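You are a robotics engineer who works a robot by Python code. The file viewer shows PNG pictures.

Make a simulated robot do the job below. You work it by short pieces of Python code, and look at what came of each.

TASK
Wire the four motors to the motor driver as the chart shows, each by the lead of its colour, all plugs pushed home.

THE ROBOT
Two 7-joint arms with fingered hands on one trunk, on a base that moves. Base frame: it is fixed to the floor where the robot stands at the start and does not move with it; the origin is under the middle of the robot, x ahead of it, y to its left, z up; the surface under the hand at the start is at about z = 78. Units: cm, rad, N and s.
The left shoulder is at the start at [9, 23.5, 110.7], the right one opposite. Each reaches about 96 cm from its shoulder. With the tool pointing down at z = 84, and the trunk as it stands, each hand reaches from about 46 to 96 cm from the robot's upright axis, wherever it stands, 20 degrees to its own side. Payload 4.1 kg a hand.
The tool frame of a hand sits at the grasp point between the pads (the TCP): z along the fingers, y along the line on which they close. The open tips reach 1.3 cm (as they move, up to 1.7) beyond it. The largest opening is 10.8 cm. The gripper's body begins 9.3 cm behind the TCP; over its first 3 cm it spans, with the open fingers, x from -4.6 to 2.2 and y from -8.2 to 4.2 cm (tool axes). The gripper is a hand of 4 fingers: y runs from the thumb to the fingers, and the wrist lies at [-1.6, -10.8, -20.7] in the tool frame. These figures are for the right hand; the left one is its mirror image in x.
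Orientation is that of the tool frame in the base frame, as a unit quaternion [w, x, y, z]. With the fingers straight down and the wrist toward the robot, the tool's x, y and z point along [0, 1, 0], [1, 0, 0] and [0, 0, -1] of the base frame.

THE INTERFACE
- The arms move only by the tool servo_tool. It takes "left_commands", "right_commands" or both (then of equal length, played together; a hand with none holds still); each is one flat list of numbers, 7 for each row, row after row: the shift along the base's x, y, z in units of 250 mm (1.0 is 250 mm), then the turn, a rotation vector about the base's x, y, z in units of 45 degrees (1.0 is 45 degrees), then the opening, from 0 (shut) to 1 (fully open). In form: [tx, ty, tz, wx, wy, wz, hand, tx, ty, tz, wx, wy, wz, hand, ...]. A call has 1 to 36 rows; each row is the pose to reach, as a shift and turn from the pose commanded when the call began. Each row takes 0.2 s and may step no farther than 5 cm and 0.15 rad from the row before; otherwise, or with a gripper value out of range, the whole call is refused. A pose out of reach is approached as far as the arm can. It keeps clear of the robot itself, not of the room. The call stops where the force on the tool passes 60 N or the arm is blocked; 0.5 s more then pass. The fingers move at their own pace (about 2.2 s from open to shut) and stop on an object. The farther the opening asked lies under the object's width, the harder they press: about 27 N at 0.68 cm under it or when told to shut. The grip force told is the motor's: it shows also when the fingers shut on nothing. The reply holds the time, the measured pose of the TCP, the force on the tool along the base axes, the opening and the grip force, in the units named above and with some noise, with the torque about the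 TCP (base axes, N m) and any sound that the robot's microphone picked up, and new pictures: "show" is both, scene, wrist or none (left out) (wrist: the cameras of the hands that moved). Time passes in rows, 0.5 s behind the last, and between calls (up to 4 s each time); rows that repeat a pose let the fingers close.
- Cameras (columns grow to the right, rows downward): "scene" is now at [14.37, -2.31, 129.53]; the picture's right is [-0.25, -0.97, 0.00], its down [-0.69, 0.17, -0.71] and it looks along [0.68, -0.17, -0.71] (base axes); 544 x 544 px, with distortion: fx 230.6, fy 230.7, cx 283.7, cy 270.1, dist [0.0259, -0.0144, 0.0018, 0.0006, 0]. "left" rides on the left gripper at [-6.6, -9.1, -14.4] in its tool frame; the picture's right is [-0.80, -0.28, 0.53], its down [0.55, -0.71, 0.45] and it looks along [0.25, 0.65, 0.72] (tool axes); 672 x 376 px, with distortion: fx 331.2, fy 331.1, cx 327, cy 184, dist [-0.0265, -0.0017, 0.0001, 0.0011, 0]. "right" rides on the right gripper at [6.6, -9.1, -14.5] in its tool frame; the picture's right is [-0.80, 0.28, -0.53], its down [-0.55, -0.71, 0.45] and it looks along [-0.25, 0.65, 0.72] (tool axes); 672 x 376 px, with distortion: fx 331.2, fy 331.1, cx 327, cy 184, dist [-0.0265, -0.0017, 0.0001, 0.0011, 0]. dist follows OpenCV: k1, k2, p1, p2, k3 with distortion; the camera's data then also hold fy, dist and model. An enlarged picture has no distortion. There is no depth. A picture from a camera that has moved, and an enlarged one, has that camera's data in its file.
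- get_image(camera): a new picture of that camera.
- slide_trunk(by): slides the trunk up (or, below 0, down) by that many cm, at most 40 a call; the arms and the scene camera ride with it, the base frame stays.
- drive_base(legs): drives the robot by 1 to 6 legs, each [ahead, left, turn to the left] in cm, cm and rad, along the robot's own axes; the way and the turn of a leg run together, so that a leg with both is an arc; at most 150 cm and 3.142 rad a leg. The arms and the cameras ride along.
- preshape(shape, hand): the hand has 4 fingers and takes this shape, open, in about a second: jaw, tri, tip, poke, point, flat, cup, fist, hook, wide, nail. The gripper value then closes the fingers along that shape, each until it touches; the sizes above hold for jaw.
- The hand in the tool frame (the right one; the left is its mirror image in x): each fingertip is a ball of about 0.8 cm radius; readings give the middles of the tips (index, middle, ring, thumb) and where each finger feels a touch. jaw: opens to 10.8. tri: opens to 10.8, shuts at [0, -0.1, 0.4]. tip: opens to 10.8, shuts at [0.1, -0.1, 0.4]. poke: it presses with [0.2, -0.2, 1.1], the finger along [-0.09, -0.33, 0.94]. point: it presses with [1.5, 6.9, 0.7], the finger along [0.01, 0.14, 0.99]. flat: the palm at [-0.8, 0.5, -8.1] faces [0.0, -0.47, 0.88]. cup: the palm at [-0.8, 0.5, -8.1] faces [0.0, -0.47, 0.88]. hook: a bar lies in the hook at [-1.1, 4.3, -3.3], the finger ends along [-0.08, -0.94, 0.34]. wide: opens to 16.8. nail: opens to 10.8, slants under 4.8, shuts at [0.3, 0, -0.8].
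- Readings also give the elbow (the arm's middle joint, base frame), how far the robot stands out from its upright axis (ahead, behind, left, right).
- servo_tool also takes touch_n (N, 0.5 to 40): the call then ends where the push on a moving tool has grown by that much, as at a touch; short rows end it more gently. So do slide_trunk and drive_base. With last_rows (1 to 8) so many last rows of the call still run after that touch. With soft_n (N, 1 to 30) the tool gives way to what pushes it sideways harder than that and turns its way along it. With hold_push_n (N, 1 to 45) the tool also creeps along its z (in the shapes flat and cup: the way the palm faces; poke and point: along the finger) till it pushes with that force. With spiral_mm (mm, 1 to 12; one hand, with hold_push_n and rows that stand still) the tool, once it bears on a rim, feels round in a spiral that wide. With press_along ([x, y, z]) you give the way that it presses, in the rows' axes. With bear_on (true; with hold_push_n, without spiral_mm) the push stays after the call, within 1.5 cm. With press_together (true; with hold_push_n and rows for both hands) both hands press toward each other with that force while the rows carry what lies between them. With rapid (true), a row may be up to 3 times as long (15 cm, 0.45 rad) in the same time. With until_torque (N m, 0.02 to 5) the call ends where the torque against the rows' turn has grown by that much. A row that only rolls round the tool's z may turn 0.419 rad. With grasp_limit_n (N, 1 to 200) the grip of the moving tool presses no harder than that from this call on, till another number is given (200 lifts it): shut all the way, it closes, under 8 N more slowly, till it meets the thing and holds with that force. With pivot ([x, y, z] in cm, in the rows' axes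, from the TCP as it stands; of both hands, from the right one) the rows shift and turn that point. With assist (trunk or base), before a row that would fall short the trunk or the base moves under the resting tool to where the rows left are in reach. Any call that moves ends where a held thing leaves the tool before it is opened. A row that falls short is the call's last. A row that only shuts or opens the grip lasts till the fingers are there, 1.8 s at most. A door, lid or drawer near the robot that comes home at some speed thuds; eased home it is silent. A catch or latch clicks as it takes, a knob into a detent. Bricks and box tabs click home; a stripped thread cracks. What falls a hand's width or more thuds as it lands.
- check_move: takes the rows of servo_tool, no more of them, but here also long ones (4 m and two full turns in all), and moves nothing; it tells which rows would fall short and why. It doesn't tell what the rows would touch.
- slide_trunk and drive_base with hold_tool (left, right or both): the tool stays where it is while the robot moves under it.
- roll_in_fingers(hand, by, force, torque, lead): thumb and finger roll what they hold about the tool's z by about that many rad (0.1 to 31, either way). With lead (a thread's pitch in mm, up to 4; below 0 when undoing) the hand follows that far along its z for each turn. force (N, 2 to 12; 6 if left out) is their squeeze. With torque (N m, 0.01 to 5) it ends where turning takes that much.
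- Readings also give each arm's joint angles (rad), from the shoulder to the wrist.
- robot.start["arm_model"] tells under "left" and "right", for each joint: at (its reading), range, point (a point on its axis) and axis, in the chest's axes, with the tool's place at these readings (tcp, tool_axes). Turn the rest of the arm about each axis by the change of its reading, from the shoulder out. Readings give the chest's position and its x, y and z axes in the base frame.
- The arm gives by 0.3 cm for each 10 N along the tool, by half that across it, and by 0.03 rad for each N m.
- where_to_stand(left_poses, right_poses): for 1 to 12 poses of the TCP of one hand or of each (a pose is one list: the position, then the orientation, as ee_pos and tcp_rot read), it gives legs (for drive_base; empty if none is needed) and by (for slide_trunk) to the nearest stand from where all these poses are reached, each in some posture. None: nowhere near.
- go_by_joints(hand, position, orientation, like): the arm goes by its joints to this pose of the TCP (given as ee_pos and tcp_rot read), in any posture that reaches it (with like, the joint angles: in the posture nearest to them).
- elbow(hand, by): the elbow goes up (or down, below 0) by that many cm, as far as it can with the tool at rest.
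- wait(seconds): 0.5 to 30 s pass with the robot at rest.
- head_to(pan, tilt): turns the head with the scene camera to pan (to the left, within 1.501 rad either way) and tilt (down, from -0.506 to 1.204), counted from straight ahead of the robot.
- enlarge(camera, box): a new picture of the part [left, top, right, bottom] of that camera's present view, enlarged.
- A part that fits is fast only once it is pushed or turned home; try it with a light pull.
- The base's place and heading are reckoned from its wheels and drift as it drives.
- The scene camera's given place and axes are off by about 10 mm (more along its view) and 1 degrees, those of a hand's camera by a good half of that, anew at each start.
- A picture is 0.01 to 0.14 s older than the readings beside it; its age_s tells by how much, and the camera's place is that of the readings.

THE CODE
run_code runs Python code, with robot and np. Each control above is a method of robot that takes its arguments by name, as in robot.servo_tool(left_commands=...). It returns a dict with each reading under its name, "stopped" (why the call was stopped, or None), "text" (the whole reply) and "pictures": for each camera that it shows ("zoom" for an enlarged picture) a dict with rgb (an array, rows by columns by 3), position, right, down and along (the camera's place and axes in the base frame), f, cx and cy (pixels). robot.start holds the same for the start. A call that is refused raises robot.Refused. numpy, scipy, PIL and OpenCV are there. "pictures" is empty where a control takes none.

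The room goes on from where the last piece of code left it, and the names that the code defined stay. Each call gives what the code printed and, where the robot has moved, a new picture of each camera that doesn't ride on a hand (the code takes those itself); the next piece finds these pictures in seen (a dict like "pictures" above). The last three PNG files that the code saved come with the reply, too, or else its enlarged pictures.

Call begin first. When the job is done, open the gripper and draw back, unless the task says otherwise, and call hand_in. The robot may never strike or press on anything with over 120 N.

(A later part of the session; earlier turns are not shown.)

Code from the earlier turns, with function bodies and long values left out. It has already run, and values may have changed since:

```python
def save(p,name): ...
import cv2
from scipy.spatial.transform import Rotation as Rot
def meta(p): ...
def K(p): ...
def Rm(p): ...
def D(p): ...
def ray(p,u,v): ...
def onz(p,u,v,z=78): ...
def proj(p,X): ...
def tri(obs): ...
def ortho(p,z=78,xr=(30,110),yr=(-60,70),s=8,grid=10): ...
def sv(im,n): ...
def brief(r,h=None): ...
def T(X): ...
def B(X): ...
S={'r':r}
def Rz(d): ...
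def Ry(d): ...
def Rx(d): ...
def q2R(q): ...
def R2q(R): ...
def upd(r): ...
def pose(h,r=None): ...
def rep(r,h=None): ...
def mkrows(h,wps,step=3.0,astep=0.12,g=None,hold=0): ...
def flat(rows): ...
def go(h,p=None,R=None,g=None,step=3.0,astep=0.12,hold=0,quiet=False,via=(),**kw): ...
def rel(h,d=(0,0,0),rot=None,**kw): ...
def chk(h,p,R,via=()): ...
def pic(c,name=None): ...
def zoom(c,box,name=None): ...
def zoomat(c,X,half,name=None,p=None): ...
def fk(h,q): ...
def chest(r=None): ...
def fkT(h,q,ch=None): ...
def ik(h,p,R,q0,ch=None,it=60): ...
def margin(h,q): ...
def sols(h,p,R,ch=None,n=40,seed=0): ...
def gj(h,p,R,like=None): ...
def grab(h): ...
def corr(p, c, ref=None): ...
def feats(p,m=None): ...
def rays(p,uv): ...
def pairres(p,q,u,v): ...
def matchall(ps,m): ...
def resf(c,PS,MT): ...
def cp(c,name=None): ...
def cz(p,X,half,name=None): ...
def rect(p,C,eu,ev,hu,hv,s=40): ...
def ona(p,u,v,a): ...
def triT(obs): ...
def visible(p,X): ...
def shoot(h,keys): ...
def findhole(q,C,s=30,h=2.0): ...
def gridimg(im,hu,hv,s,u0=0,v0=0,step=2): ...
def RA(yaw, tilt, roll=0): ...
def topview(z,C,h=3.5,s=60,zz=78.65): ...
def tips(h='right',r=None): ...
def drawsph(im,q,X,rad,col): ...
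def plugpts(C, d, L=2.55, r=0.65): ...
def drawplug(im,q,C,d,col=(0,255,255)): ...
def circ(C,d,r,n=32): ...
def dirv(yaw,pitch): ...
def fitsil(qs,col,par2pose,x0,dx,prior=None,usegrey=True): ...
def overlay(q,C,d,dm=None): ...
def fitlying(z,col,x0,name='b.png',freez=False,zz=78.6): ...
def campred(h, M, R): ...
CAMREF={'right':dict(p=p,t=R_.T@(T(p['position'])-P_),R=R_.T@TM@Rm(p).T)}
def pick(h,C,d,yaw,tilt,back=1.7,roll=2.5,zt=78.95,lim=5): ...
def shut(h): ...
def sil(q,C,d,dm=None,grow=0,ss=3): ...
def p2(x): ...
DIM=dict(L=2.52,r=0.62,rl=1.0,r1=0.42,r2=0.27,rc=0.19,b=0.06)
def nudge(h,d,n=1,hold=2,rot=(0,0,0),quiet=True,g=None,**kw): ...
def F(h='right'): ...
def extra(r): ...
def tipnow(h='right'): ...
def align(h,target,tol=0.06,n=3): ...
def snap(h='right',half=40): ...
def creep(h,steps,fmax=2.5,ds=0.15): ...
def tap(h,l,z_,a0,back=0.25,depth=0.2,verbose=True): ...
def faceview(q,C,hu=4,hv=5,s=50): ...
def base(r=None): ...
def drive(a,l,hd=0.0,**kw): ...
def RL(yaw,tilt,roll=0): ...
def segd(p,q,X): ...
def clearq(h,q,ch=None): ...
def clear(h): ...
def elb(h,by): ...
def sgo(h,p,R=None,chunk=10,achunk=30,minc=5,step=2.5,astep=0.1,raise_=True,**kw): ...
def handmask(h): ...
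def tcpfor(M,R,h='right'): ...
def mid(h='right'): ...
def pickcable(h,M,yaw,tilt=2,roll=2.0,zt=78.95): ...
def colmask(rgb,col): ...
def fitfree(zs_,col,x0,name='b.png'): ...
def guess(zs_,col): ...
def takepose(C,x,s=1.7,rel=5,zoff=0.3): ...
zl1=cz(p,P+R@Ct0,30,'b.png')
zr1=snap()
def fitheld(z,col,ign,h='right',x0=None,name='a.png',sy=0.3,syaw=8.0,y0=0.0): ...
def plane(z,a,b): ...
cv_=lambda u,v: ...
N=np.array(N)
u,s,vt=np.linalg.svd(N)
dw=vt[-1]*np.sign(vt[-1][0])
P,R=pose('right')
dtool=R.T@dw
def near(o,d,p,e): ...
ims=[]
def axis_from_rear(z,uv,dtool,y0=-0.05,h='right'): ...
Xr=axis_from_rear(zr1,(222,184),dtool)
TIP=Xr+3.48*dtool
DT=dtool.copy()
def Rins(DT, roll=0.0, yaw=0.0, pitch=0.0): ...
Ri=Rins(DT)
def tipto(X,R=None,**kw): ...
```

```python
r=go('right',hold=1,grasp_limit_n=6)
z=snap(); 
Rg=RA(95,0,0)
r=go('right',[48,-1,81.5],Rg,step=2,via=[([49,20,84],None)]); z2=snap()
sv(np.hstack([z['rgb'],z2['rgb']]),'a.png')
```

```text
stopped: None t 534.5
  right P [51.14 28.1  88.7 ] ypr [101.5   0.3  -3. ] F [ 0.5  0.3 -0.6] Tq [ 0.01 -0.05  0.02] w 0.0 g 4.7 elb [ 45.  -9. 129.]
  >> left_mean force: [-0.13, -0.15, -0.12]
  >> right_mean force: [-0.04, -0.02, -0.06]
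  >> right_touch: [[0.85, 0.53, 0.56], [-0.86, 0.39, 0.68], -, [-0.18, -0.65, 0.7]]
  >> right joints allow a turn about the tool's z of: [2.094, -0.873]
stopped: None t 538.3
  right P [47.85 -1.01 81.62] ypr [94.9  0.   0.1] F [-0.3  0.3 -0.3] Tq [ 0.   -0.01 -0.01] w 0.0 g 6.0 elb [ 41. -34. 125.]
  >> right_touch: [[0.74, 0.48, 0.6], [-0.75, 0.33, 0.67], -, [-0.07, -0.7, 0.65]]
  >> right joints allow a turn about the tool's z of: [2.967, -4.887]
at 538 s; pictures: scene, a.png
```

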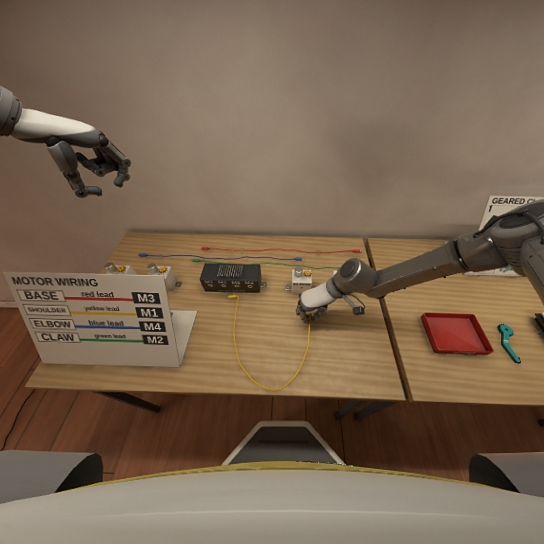

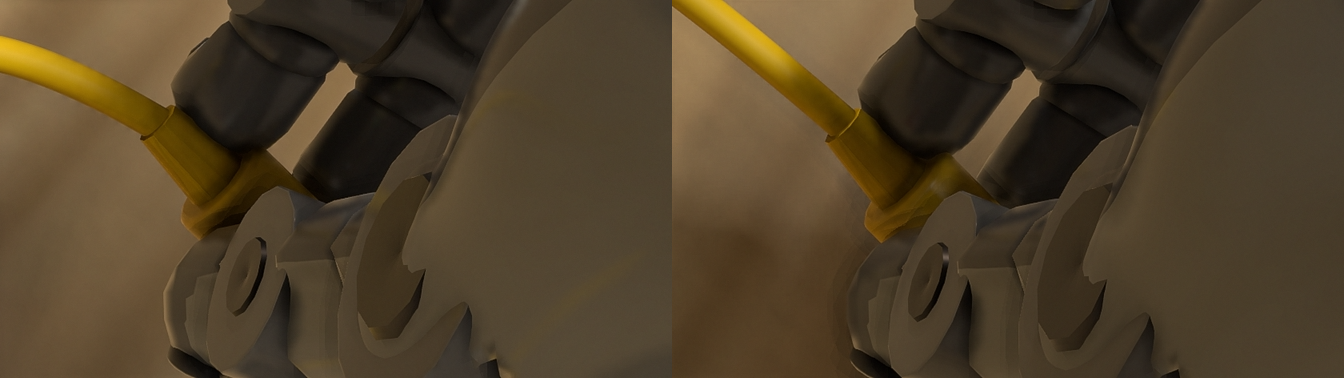

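```python
r=go('right',[48,-1,78.8],Rg,step=0.4,touch_n=2.5,quiet=True)
r=go('right',g=0.25,hold=3,quiet=True)
r=rel('right',[0,0,5],step=1.5,quiet=True)
Rv=RA(80,-10,0)
r=sgo('right',tcpfor([52,-18,94],Rv),Rv)
r=sgo('left',[50,18,104],RL(-70,0),chunk=15)
print(S['r']['left_joint angles'])
Rg=RL(-100,10,2)
r=sgo('left',tcpfor([46,-4,87],Rg,'left'),Rg)
upd(robot.wait(seconds=0.5))
p=cp('left'); z=cz(p,[46,-1,78.4],110)
sv(topview(z,[46,-1],h=8,s=40,zz=78.4),'b.png')
```

```text
stopped: stopped in row 8 (right hand): the force on the tool changed by as much as was asked; the commanded pose now lies on the row's line, as far along as the tool got t 540.4
  right P [48.01 -1.1  79.43] ypr [94.9  0.   0.1] F [-0.5 -0.2  1.8] Tq [ 0.04 -0.04 -0.03] w 0.0 g 5.8 elb [ 40. -34. 123.]
  >> right_touch: [[0.8, 0.56, 0.69], [-0.79, 0.45, 0.72], -, [-0.06, -0.65, 0.6]]
  >> right joints allow a turn about the tool's z of: [3.142, -4.887]
  >> stopped in row 8 (right hand): the force on the tool changed by as much as was asked; the commanded pose now lies on the row's line, as far along as the tool got
right [ 51.81 -17.85  94.39] [80.  -0.3  9.9] elb [ 33. -45. 136.] q [ 1.34  1.18 -2.07  1.61 -0.35  0.6   1.52] {'upper': 70.4, 'fore': 61.0, 'cam': 62.9, 'hand': 52.2} []
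left [ 50.11  17.99 103.95] [-70.2   0.1  -0.1] elb [ 36.  53. 144.] q [ 1.68  1.06 -2.1   1.91 -0.97  0.24  2.48] {'upper': 33.7, 'fore': 14.6, 'cam': 19.3, 'hand': 15.4} []
[1.682, 1.059, -2.105, 1.908, -0.974, 0.237, 2.485]
left [46.34 -4.17 86.31] [-100.5   -2.1    9.8] elb [ 44.  34. 127.] q [ 1.38  0.39 -2.    1.47 -1.08  0.15  2.17] {'upper': 15.4, 'fore': 12.8, 'cam': 28.7, 'hand': 26.0} []
at 557 s; pictures: scene, b.png
```

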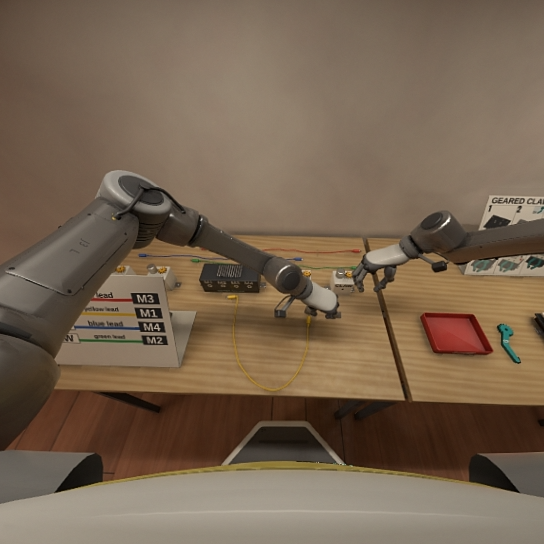

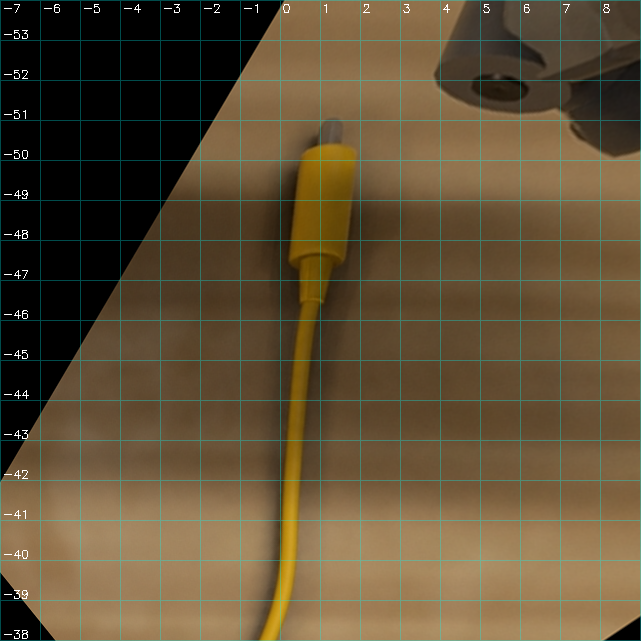

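```python
pickcable('left',[42.5,-0.3],-94)
r=nudge('left',[-2,0,5.5],n=7,hold=2)
r=rel('left',[0,0,0],rot=Ry(-12),astep=0.05,hold=3,quiet=True); rep(r,'left'); print(clear('left'))
upd(robot.wait(seconds=1))
p=cp('right','a.png'); z1=cz(p,[46,-1,82],45,'b.png')
```

```text
stopped: stopped in row 6 (left hand): the force on the tool changed by as much as was asked; the commanded pose now lies on the row's line, as far along as the tool got t 563.4
  left P [42.86 -0.42 78.19] ypr [-94.2  -1.7   2. ] F [-0.6 -0.5 -0.1] Tq [-0.01 -0.03  0.  ] w 2.11 g 0.0 elb [ 41.  37. 120.]
  >> left_touch: [[-0.53, 1.45, 0.13], -, -, -]
  >> left joints allow a turn about the tool's z of: [5.061, -2.967]
  >> stopped in row 6 (left hand): the force on the tool changed by as much as was asked; the commanded pose now lies on the row's line, as far along as the tool got
[42.683 -0.387 78.984] [[42.538 -2.219 79.089]
 [42.938  1.371 79.035]] {'upper': 8.7, 'fore': 6.1, 'cam': 25.9, 'hand': 22.6}
stopped: None t 566.0
  left P [42.78 -0.5  78.18] ypr [-94.2  -2.1   2. ] F [-0.5  0.1  2.2] Tq [-0.04  0.08  0.02] w 0.01 g 5.2 elb [ 41.  37. 119.]
  >> left_mean force: [-0.6, -0.33, 3.1]
  >> left_touch: [[-0.73, 0.21, 0.19], -, -, [-0.7, -0.38, 0.17]]
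  >> right_mean force: [-0.11, 0.09, -0.16]
  >> left joints allow a turn about the tool's z of: [5.061, -2.967]
[42.61  -0.461 78.974] [[-0.26, 0.46, -0.66], [0.85, -0.29, -6.06], [2.73, -0.6, -6.85], [-0.13, -0.8, -0.81]]
stopped: None t 569.7
  left P [40.67 -0.38 83.62] ypr [-94.5  -1.1  13.8] F [-0.8  0.4  0. ] Tq [-0.02  0.    0.  ] w 0.01 g 4.5 elb [ 45.  26. 133.]
  >> left_mean force: [0.31, 0.15, 0.11]
  >> right_mean force: [0.2, -0.15, 0.09]
  >> left joints allow a turn about the tool's z of: [3.665, -2.443]
{'upper': 23.6, 'fore': 17.3, 'cam': 27.6, 'hand': 23.8}
at 571 s; pictures: scene, a.png, b.png
```

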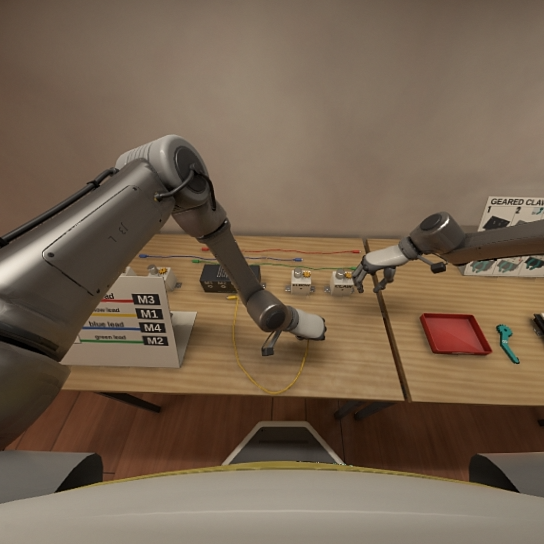

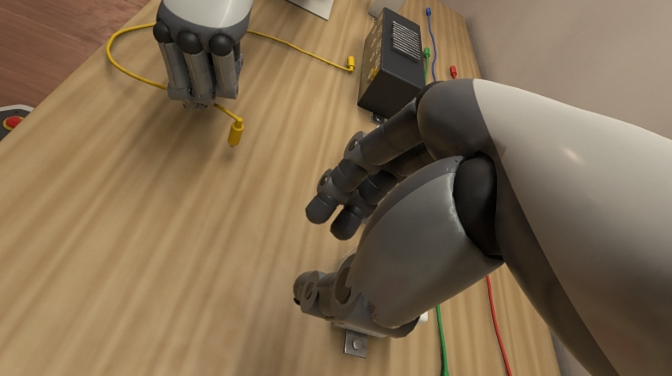

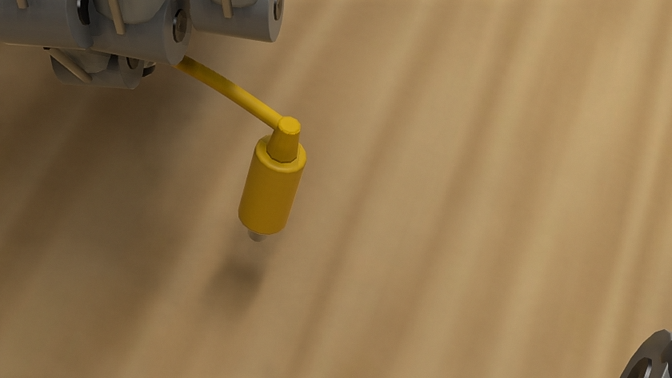

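```python
r=sgo('left',[42,0,98],RL(-94,5,2),step=1.2)
def RH(az):  # right hand level, index up, fingers pointing along azimuth az (deg from +a)
    z=dirv(az,0); x=np.array([0,0,1.]); return np.array([x,np.cross(z,x),z]).T
Rh=RH(90)
print(S['r']['right_joint angles'])
chk('right',[47,-12,94],Rh)
q=ik('right',[46,0,93],Rh,S['r']['right_joint angles']); print(q, None if q is None else fkT('right',q)[2])
```

```text
left [41.83  0.03 98.03] [-94.1  -2.    5. ] elb [ 44.  35. 142.] q [ 1.75  0.53 -2.22  1.9  -0.74 -0.08  2.19] {'upper': 30.3, 'fore': 21.5, 'cam': 29.3, 'hand': 25.9} []
[1.335, 1.183, -2.068, 1.614, -0.353, 0.595, 1.517]
every row is in reach
right fingertips at the last pose, as now bent (base frame): [[39.6, -31.0, 95.1], [39.8, -30.9, 93.2], [34.4, -35.6, 91.4], [35.7, -29.3, 94.0]]
[ 0.17   0.83  -1.047  1.927  1.023  0.322  1.124] [[  5.668 -10.102 133.348]
 [  6.202 -17.445 133.368]
 [  8.064 -25.83  125.736]
 [ 14.149 -43.415 106.197]
 [ 20.118 -36.01  100.615]
 [ 35.177 -20.697  91.381]
 [ 38.483 -16.299  91.385]]
at 575 s; pictures: scene
```

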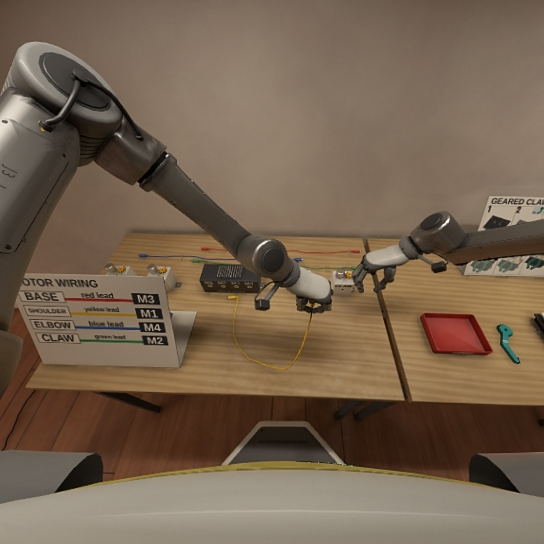

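```python
r=sgo('right',[50,-15,98],Rh)
upd(robot.wait(seconds=1))
p=cp('right','a.png'); z1=cz(p,[45.5,-0.3,94],40,'b.png')
```

```text
right [ 50.06 -15.08  97.83] [-0.1  0.1 90.1] elb [ 20. -51. 121.] q [ 0.48  1.22 -1.42  1.87  1.03  0.73  1.44] {'upper': 72.6, 'fore': 66.3, 'cam': 67.0, 'hand': 56.8} []
at 582 s; pictures: scene, a.png, b.png
```

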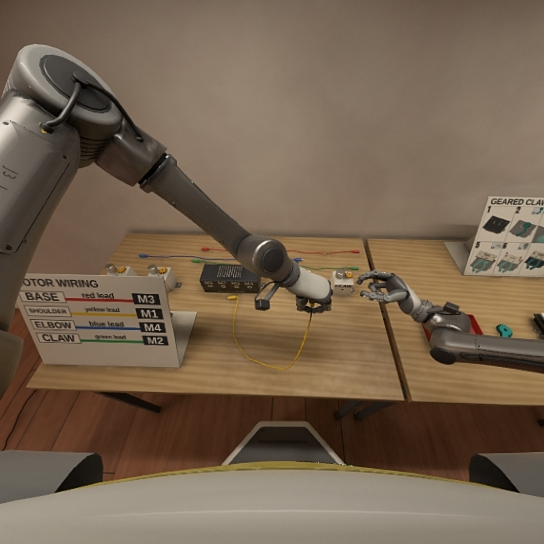

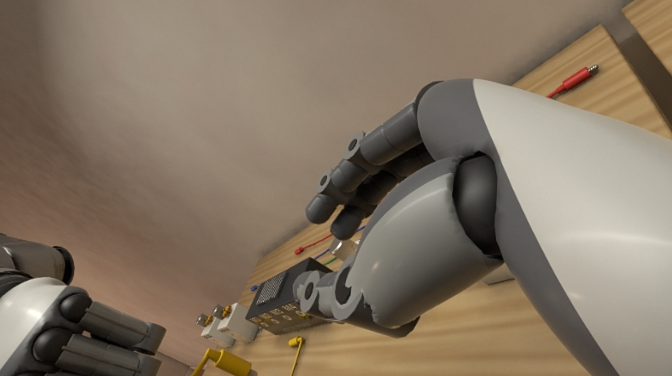

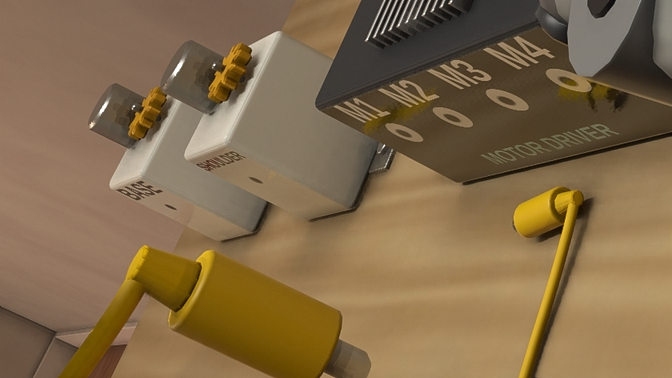

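```python
zs_=[]
for P in ([39,-13,94],[45,-7,91.5]):
    r=sgo('right',P,Rh); upd(robot.wait(seconds=0.7))
    p=cp('right'); zs_.append(cz(p,[46,-0.3,94.5],45))
save(p,'a.png')
G=guess(zs_,'yellow'); print(G)
C,d,x=fitfree(zs_,'yellow',list(G+[0,0,-1.26])+[0,-85])
```

```text
right [ 39.07 -13.13  93.78] [-0.1  0.1 90.1] elb [ 14. -52. 118.] q [ 0.28  1.22 -1.44  1.99  1.02  0.78  1.21] {'upper': 73.4, 'fore': 65.2, 'cam': 66.4, 'hand': 54.7} []
right [45.11 -7.14 91.71] [ 0.2 -0.1 90.1] elb [ 19. -48. 113.] q [ 0.37  1.03 -1.4   1.88  1.11  0.67  1.18] {'upper': 71.4, 'fore': 58.5, 'cam': 59.3, 'hand': 48.8} []
[46.112  0.642 95.662]
plug [ 45.948   0.267  94.314  25.8   -89.536] err 15.8
at 587 s; pictures: scene, a.png, b.png
```

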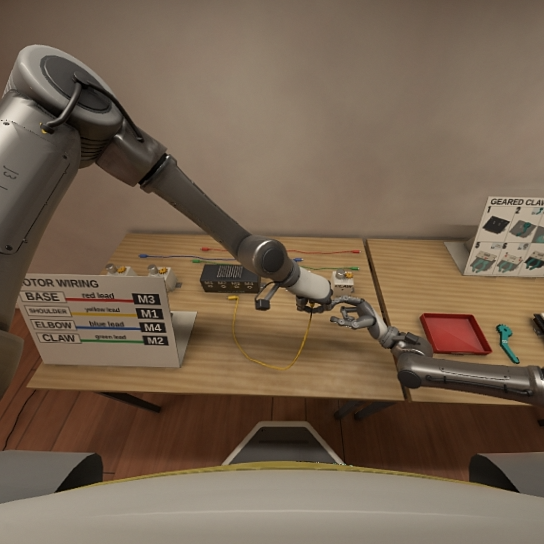

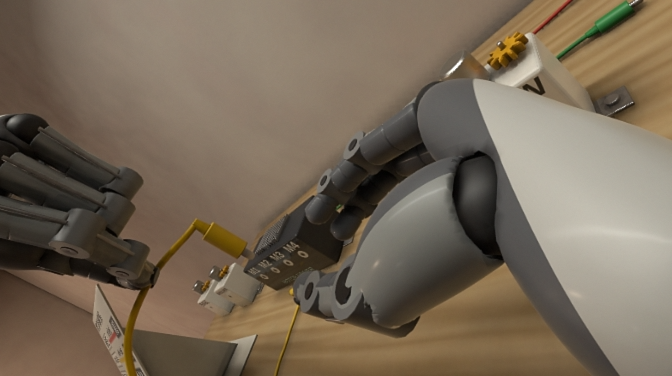

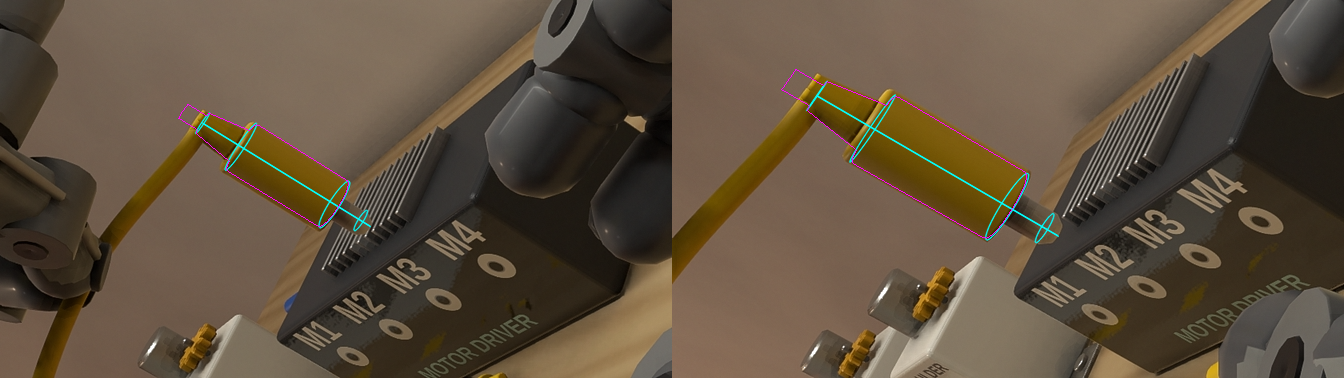

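```python
r=rel('left',[0,0,0.3],rot=Rx(-15),astep=0.05,hold=2,quiet=True); rep(r,'left'); print(tips('left')[[0,3]])
zs_=[]
for P in ([45,-7,91.5],[39,-12,93.5]):
    r=sgo('right',P,Rh); upd(robot.wait(seconds=1.0))
    p=cp('right'); zs_.append(cz(p,[46,0.3,95.5],36))
def sil(q,C,d,dm=None,grow=0,ss=3):
    dm=dm or DIM; H,W=q['rgb'].shape[:2]; im=np.zeros((H*ss,W*ss),np.uint8); L=dm['L']; r=dm['r']; b=dm.get('b',0.06)
    if grow: parts=[[(-grow,r+grow),(L+grow,r+grow)],[(L,dm['r1']+grow),(L+dm['rl']-0.3,dm['r2']+grow)]]
    else: parts=[[(0,r-b),(b,r),(L-b,r),(L,r-b)],[(L,dm['r1']),(L+dm['rl'],dm['r2'])]]
    for pt in parts:
        uv=proj(q,B(np.vstack([circ(C-s*d,d,ra) for s,ra in pt])))
        hull=cv2.convexHull((((uv+0.5)*ss-0.5)*16).astype(np.int32)); cv2.fillConvexPoly(im,hull,255,cv2.LINE_8,4)
    return cv2.resize(im,(W,H),interpolation=cv2.INTER_AREA).astype(np.float32)/255
def p2(x):
    d=np.array([x[3],x[4],-1]); return np.array(x[:3]),d/np.linalg.norm(d),dict(DIM,L=x[5],r=x[6],r1=x[7],r2=x[8])
G=guess(zs_,'yellow')
x,e=fitsil(zs_,'yellow',p2,list(G+[0,0,-1.26])+[0,0,2.55,0.63,0.42,0.27],[.03,.03,.03,.02,.02,.03,.02,.02,.02],usegrey=False); print(x,e)
sv(np.hstack([overlay(z,*p2(x)) for z in zs_]),'b.png')
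```

```text
stopped: None t 589.1
  left P [41.82  0.05 98.4 ] ypr [-94.2 -17.3   6.2] F [-0.2  0.  -0.1] Tq [-0.02  0.01  0.02] w 0.01 g 4.9 elb [ 41.  46. 130.]
  >> left_mean force: [-0.42, -0.14, 0.28]
  >> right_mean force: [0.45, -0.39, 0.05]
  >> left joints allow a turn about the tool's z of: [4.887, -2.443]
[[41.474 -0.172 99.137]
 [41.68   1.067 98.917]]
right [44.87 -6.81 91.47] [ 0.2 -0.  90.1] elb [ 19. -48. 113.] q [ 0.37  1.03 -1.4   1.88  1.12  0.66  1.16] {'upper': 71.3, 'fore': 58.2, 'cam': 59.0, 'hand': 48.5} []
right [ 39.   -12.04  93.54] [-0.6  0.1 89.9] elb [ 14. -51. 118.] q [ 0.26  1.19 -1.41  2.    1.05  0.75  1.16] {'upper': 73.2, 'fore': 64.0, 'cam': 65.1, 'hand': 53.6} []
[46.199  0.746 94.742 -0.042 -0.084  2.781  0.653  0.391  0.313] 14.484343344132734
at 593 s; pictures: scene, b.png
```

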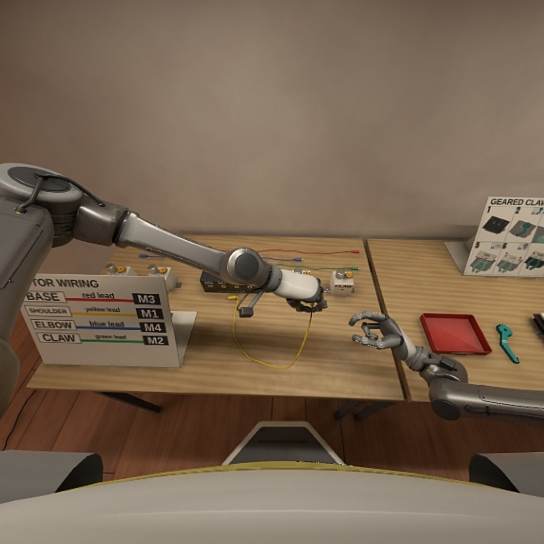

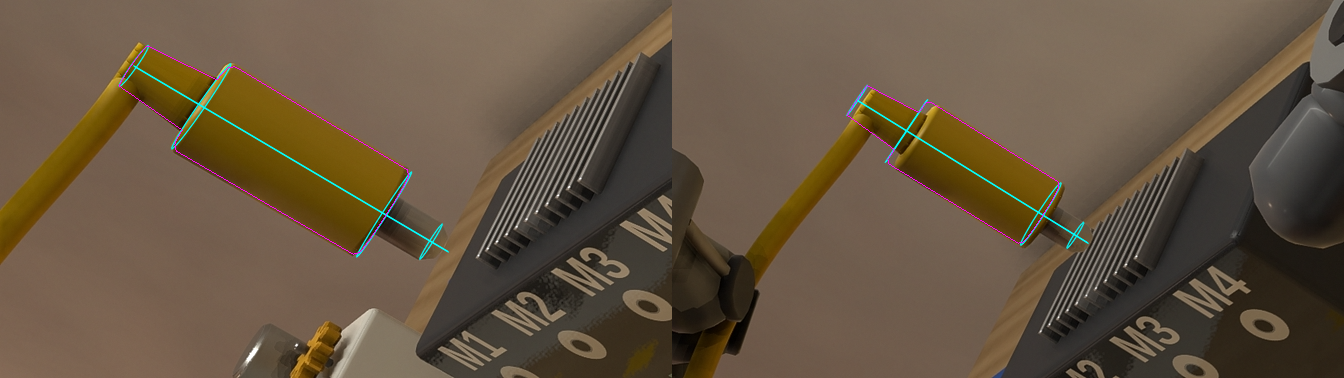

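```python
DIM=dict(L=2.66,r=0.63,rl=1.0,r1=0.42,r2=0.28,rc=0.19,b=0.06)
Cm=np.array([46.15,0.65,94.75])
r=sgo('right',Cm+[0,-4,1.5],Rh,step=1.5,touch_n=4)
r=go('right',Cm+[0,0,1.5],Rh,step=0.6,touch_n=3,hold=2)
z0=snap('right',50)
r=go('right',g=0.0,hold=5,grasp_limit_n=5); print(r['right_fingertips']); z1=snap('right',50)
sv(np.hstack([z0['rgb'],z1['rgb']]),'a.png')
```

```text
right [46.27 -3.32 96.42] [-0.1 -0.3 89.6] elb [ 19. -48. 114.] q [ 0.37  1.04 -1.26  2.04  1.33  0.5   0.96] {'upper': 71.4, 'fore': 54.9, 'cam': 55.7, 'hand': 45.0} []
stopped: None t 600.6
  right P [46.18  0.62 96.07] ypr [ 0.  -0.1 90.2] F [-0.1 -0.8  0.9] Tq [0.04 0.01 0.  ] w 2.64 g 0.1 elb [ 19. -46. 111.]
  >> left_mean force: [-0.26, 0.04, -0.29]
  >> right_mean force: [-0.09, 0.01, -0.23]
  >> right joints allow a turn about the tool's z of: [3.316, -5.934]
stopped: None t 603.1
  right P [46.21  0.61 96.07] ypr [ 0.  -0.1 90.2] F [ 0.7 -0.7 -0.1] Tq [-0.03  0.03 -0.03] w 0.0 g 5.5 elb [ 19. -46. 111.]
  >> left_mean force: [-0.2, 0.04, -0.16]
  >> right_mean force: [0.0, -0.09, -0.03]
  >> right_touch: [[0.97, 0.34, -1.28], -, -, [0.17, -0.64, -0.7]]
  >> right joints allow a turn about the tool's z of: [3.316, -5.934]
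[[0.9, 0.4, 0.47], [-0.98, 0.06, 0.49], [-2.72, -0.59, -6.94], [0.14, -0.89, 0.32]]
at 603 s; pictures: scene, a.png
```

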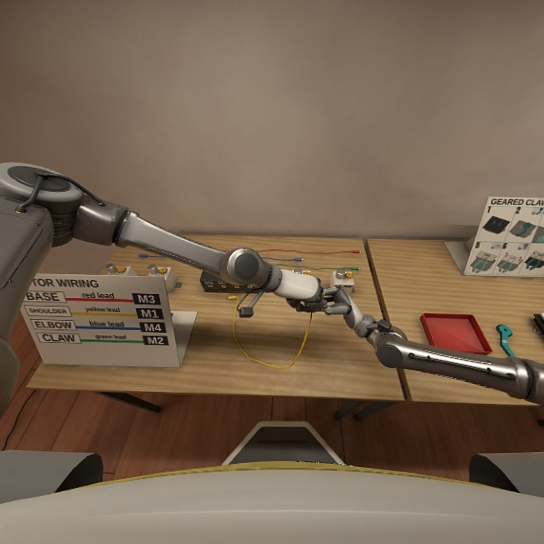

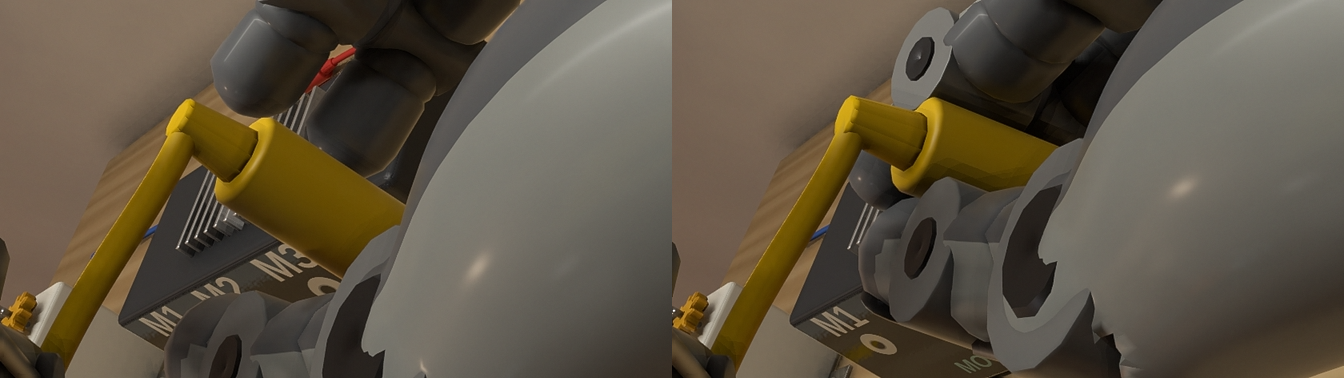

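```python
r=go('right',g=0.25,hold=4,quiet=True)
def toolray(z,uv,h='right',PR=None):
    P,R=PR or pose(h); o,dd=[T(v) for v in ray(z,*uv)]; return R.T@(o-P),R.T@dd
def p2v(x): return np.array(x[:3]),np.array([0,0,-1.]),DIM
obs=[]
for dP in ([0,0,0],[0.5,-2.5,-2.5],[-1.5,-2.0,1.5]):
    if any(dP): r=go('right',np.array([46.2,0.6,96.1])+dP,Rh,step=1,hold=2,quiet=True,via=[([46.2,-2.2,96.1],None)])
    upd(robot.wait(seconds=1.0)); p=cp('right'); z=cz(p,[46.15,0.4,96.8],45); obs.append(z)
sv(np.vstack([np.hstack([obs[0]['rgb'],obs[1]['rgb']]),np.hstack([obs[2]['rgb'],z0['rgb']])]),'a.png')
```

```text
at 612 s; pictures: scene, a.png
```

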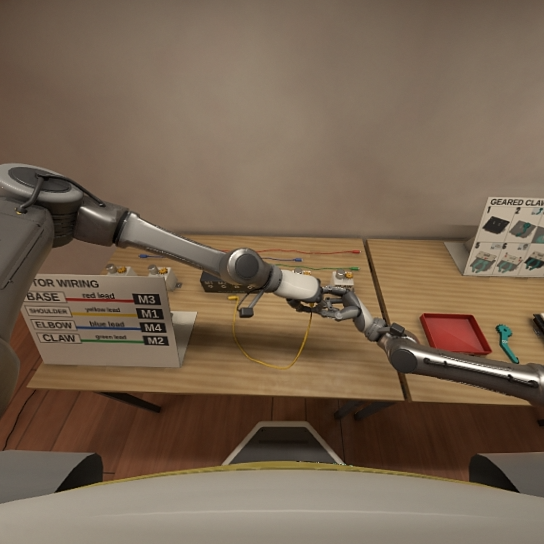

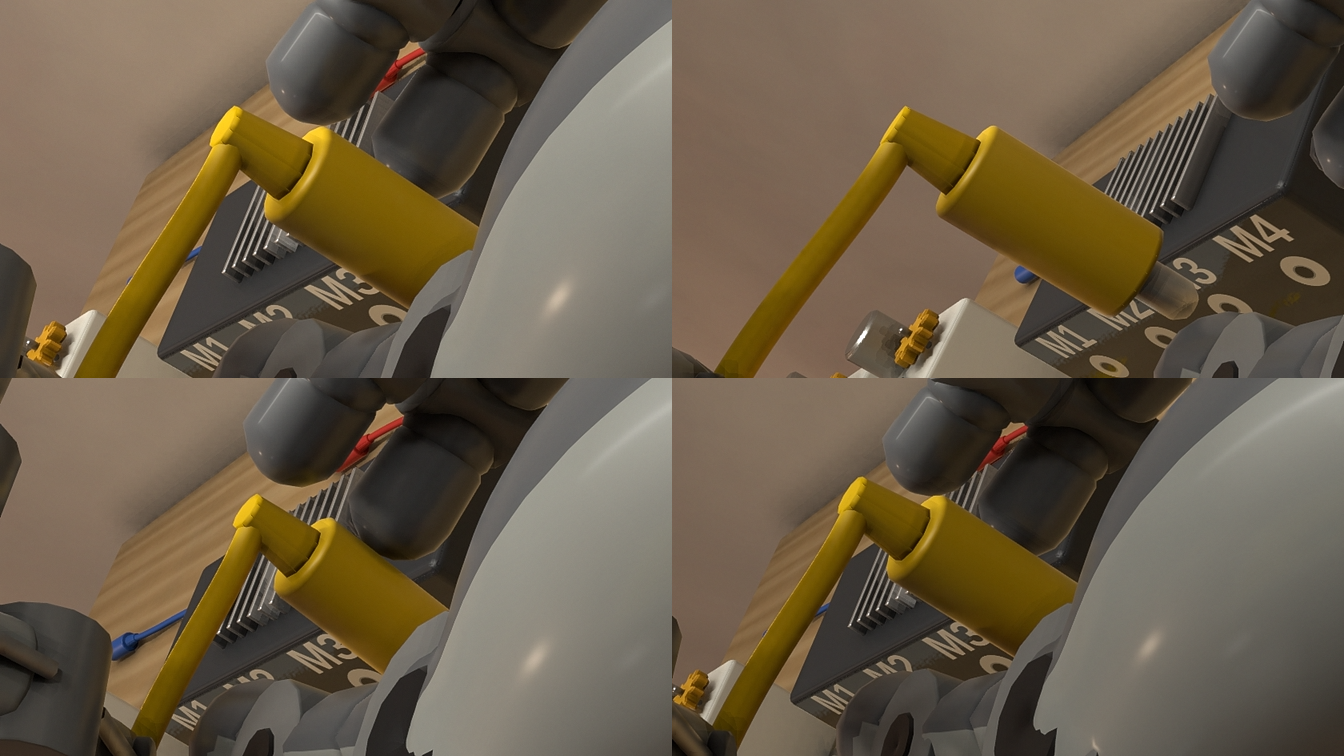

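```python
print(triT([(obs[0],298,175),(obs[1],294,171),(obs[2],306,179)]), triT([(obs[0],226,127),(obs[1],224,124),(obs[2],248,133)]))
x,e=fitsil([obs[1]],'yellow',p2v,[46.15,0.4,94.75],[.03,.03,.03],usegrey=False); print('by size',x,e)
o,dd=toolray(z0,(244,163),PR=(np.array([46.18,0.62,96.07]),Rh))
for y in (-0.4,-0.2,0,0.2): print(o+dd*(y-o[1])/dd[1])
```

```text
(array([45.78 ,  0.041, 97.473]), array([0.01, 0.04, 0.05])) (array([45.843,  0.041, 98.538]), array([0.04, 0.03, 0.03]))
by size [45.798 -0.042 94.895] 7.343012152904359
[ 1.371 -0.4   -0.506]
[ 1.251 -0.2   -0.197]
[1.13  0.    0.112]
[1.009 0.2   0.42 ]
at 612 s; pictures: none, as the robot has not moved
```

```python
Pg=np.array([45.8,-0.12,96.35])
r=go('right',Pg,Rh,step=0.6,hold=2,quiet=True,via=[(Pg+[0,-2,0],None)])
for i in range(2):
    e=Pg-pose('right')[0]
    if np.linalg.norm(e)>0.07: nudge('right',e,hold=2)
print(pose('right')[0])
z0=snap('right',50)
r=go('right',g=0.0,hold=5,grasp_limit_n=5); print(r['right_fingertips']); z1=snap('right',50)
sv(np.hstack([z0['rgb'],z1['rgb']]),'a.png')
```

```text
[45.818 -0.08  96.37 ]
stopped: None t 616.1
  right P [45.83 -0.1  96.36] ypr [ 0.1  0.1 90. ] F [ 0.7  1.1 -0.1] Tq [-0.    0.01  0.04] w 0.02 g 4.6 elb [ 18. -46. 112.]
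  >> left_mean force: [-0.04, 0.02, -0.16]
  >> right_mean force: [0.11, 0.04, -0.02]
  >> right_touch: [[0.85, 0.59, -1.3], -, -, -]
  >> right joints allow a turn about the tool's z of: [3.316, -5.934]
[[0.89, 0.59, 0.57], [-0.84, 0.21, 0.34], [-2.63, -0.77, -6.65], [0.11, -0.64, 0.21]]
at 616 s; pictures: scene, a.png
```

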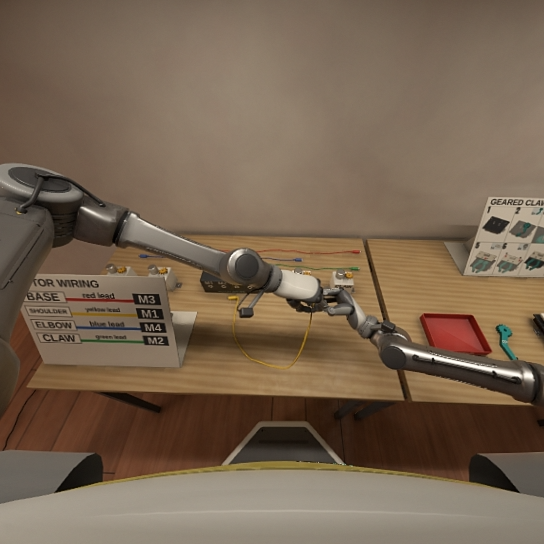

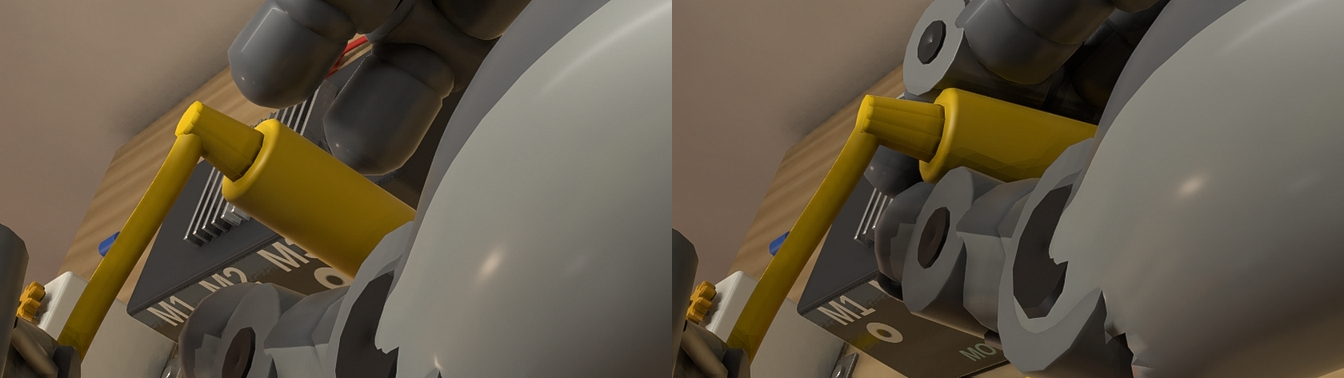

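```python
r=go('right',g=0.25,hold=4,quiet=True)
upd(robot.wait(seconds=2))
def rearfit(z,col='yellow'):
    P,R=pose('right')
    def p2(x): return P+R@np.array([x[0]-DIM['L'],x[1],x[2]]),-R[:,0],DIM
    m,_=colmask(z['rgb'],col); gr=np.zeros_like(m); gr[:,int(0.55*m.shape[1]):]=1
    old=globals()['colmask']; globals()['colmask']=lambda rgb,c:(m,gr)
    try: x,e=fitsil([z],col,p2,[1.15,0,0.3],[.03,.03,.03])
    finally: globals()['colmask']=old
    print('rear in tool',x,round(e,1)); return x,overlay(z,*p2(x))
z0=snap('right',50); x,im0=rearfit(z0)
nudge('right',[0,-0.35,0],hold=3); upd(robot.wait(seconds=0.5))
z0=snap('right',50); x,im0=rearfit(z0); print(pose('right')[0]); sv(im0,'a.png')
```

```text
rear in tool [ 1.205 -0.056 -0.082] 10.8
rear in tool [1.033 0.128 0.695] 13.4
[45.783 -0.504 96.42 ]
at 622 s; pictures: scene, a.png
```

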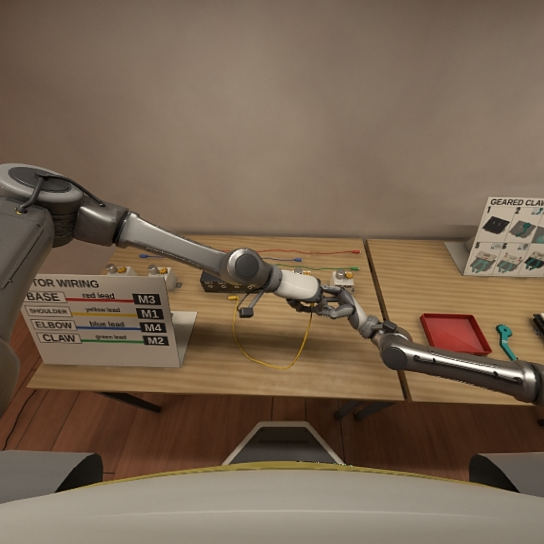

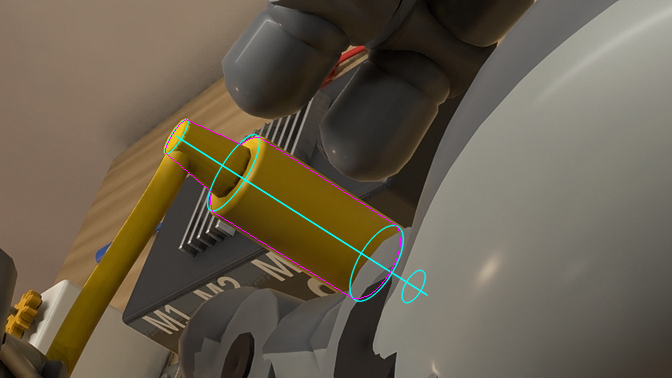

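```python
r=go('right',g=0.0,hold=5,grasp_limit_n=6); print(r['right_fingertips']); z1=snap('right',50)
sv(z1['rgb'],'a.png')
```

```text
stopped: None t 623.9
  right P [45.79 -0.51 96.42] ypr [ 0.   0.1 89.9] F [ 0.3  0.3 -1. ] Tq [ 0.01 -0.   -0.02] w 0.41 g 6.0 elb [ 19. -46. 112.]
  >> left_mean force: [-0.21, 0.04, -0.25]
  >> right_mean force: [0.11, 0.1, 0.03]
  >> right_touch: [[1.05, 0.25, -0.15], [-0.89, 0.47, 0.13], -, [0.05, -0.73, -0.1]]
  >> right joints allow a turn about the tool's z of: [3.316, -5.934]
[[0.92, 0.76, 0.48], [-0.87, 0.89, 0.43], [-2.65, -0.73, -6.73], [0.03, -1.35, 0.26]]
at 624 s; pictures: scene, a.png
```

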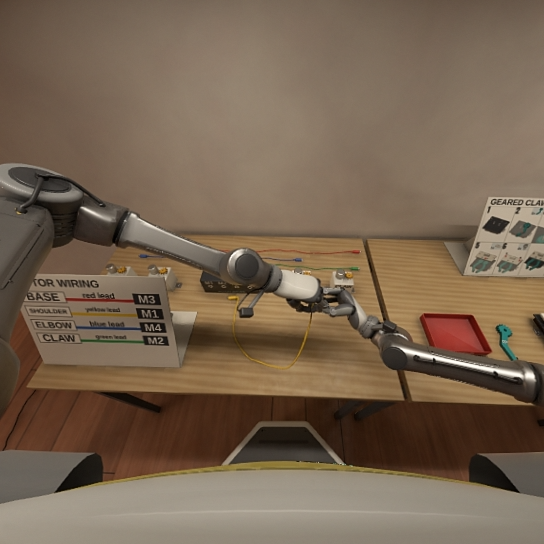

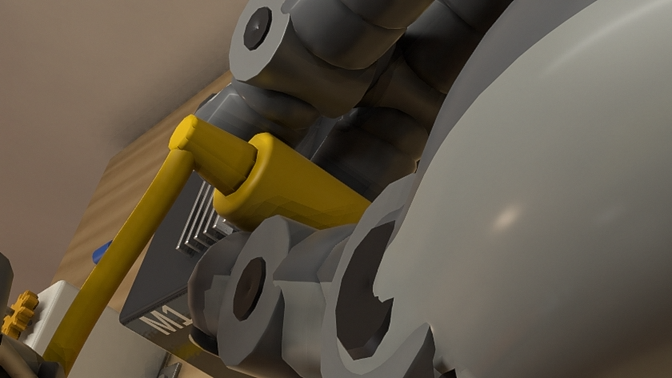

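```python
ims=[z1['rgb']]
for lim in (12,20,20):
    r=go('right',hold=15,grasp_limit_n=lim,quiet=True); print(lim,r['right_grip_force'],r['right_gripper_width'],r.get('right_touch'),r['right_fingertips']); ims.append(snap('right',50)['rgb'])
sv(np.vstack([np.hstack(ims[:2]),np.hstack(ims[2:])]),'a.png')
```

```text
12 11.6 0.01 [[0.99, 0.44, -1.44], None, None, [0.25, -0.64, -1.88]] [[1.06, 0.41, 0.53], [-1.03, 0.13, 0.23], [-2.71, -0.45, -7.12], [0.27, -0.47, 0.13]]
20 19.9 0.01 [[0.75, 0.36, -1.68], None, None, [0.42, -0.8, -1.89]] [[0.7, 0.35, 0.58], [-0.94, -0.16, 0.08], [-2.71, -0.45, -7.12], [0.13, -0.48, 0.29]]
20 20.2 0.01 [[0.85, 0.25, -1.76], None, None, [0.38, -0.83, -1.88]] [[0.86, 0.35, 0.49], [-0.94, -0.16, 0.08], [-2.71, -0.45, -7.12], [0.12, -0.6, 0.36]]
at 635 s; pictures: scene, a.png
```

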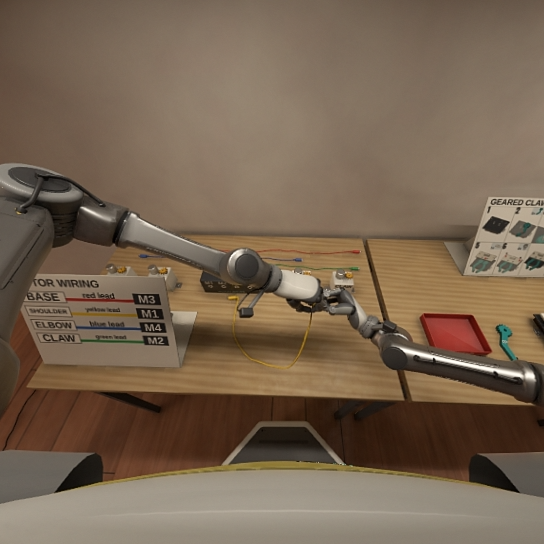

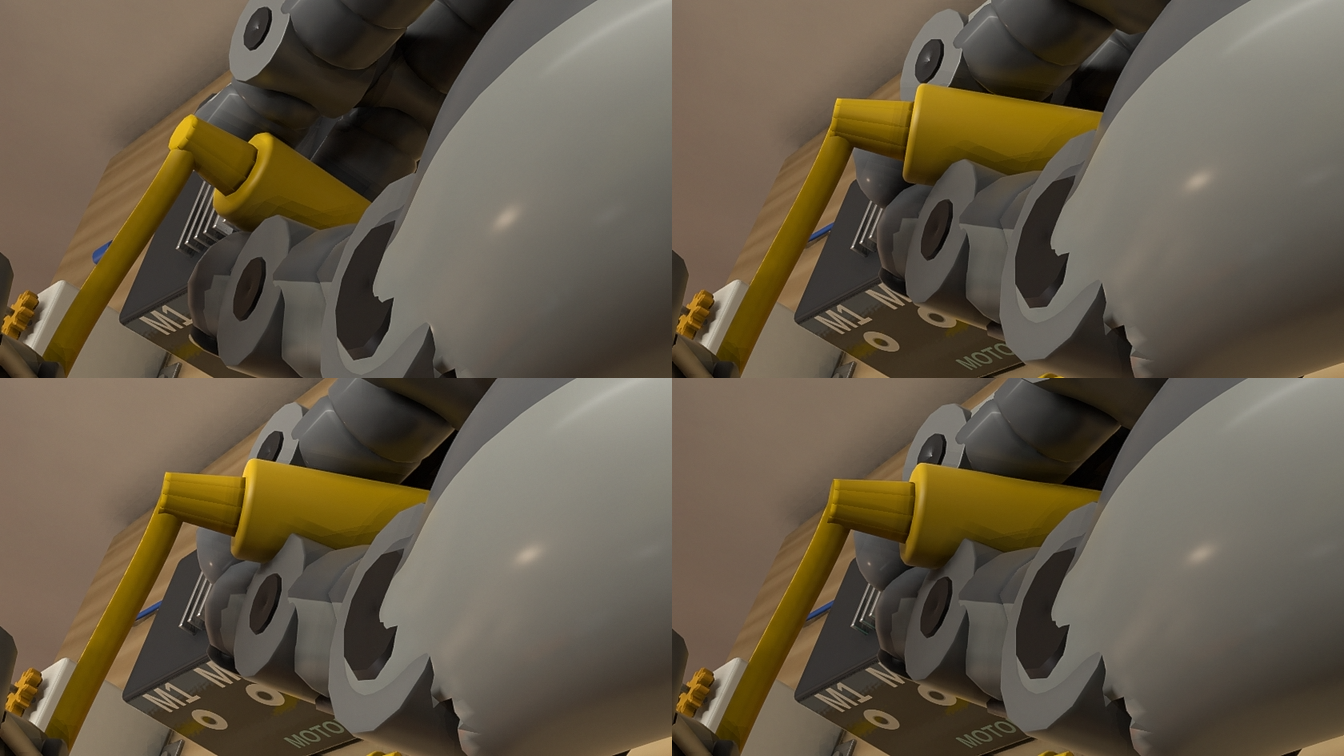

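```python
def touchavg(n=4):
    L=[]
    for i in range(n):
        r=upd(robot.wait(seconds=0.5)); t=r.get('right_touch') or [None]*4
        L.append([x if x else [np.nan]*3 for x in (t[0],t[1],t[3])])
    import warnings
    with warnings.catch_warnings():
        warnings.simplefilter('ignore'); A=np.nanmean(np.array(L,float),0)
    print('touch idx/mid/thumb',A.round(2).tolist(),'w',r['right_gripper_width'],'g',r['right_grip_force']); return A
def rearray(z,col='yellow'):
    x,im=rearfit(z,col); o=CAMREF['right']['t']; X=o+(x-o)*(0-o[1])/(x[1]-o[1]); print(' on y=0:',X); return X,im
r=go('right',g=0.25,hold=4,quiet=True)
nudge('right',[-0.1,-0.4,0],hold=3); upd(robot.wait(seconds=2))
z0=snap('right',50); x,im0=rearray(z0); print(pose('right')[0])
r=go('right',g=0.0,hold=5,grasp_limit_n=6,quiet=True); touchavg(3); z1=snap('right',50)
sv(np.hstack([im0,z1['rgb']]),'a.png')
```

```text
rear in tool [1.046 0.204 0.713] 11.4
 on y=0: [1.166 0.    0.39 ]
[45.701 -0.828 96.4  ]
touch idx/mid/thumb [[0.96, 0.48, 0.31], [-0.89, 0.5, 0.28], [-0.03, -0.74, 0.29]] w 0.69 g 6.2
at 644 s; pictures: scene, a.png
```

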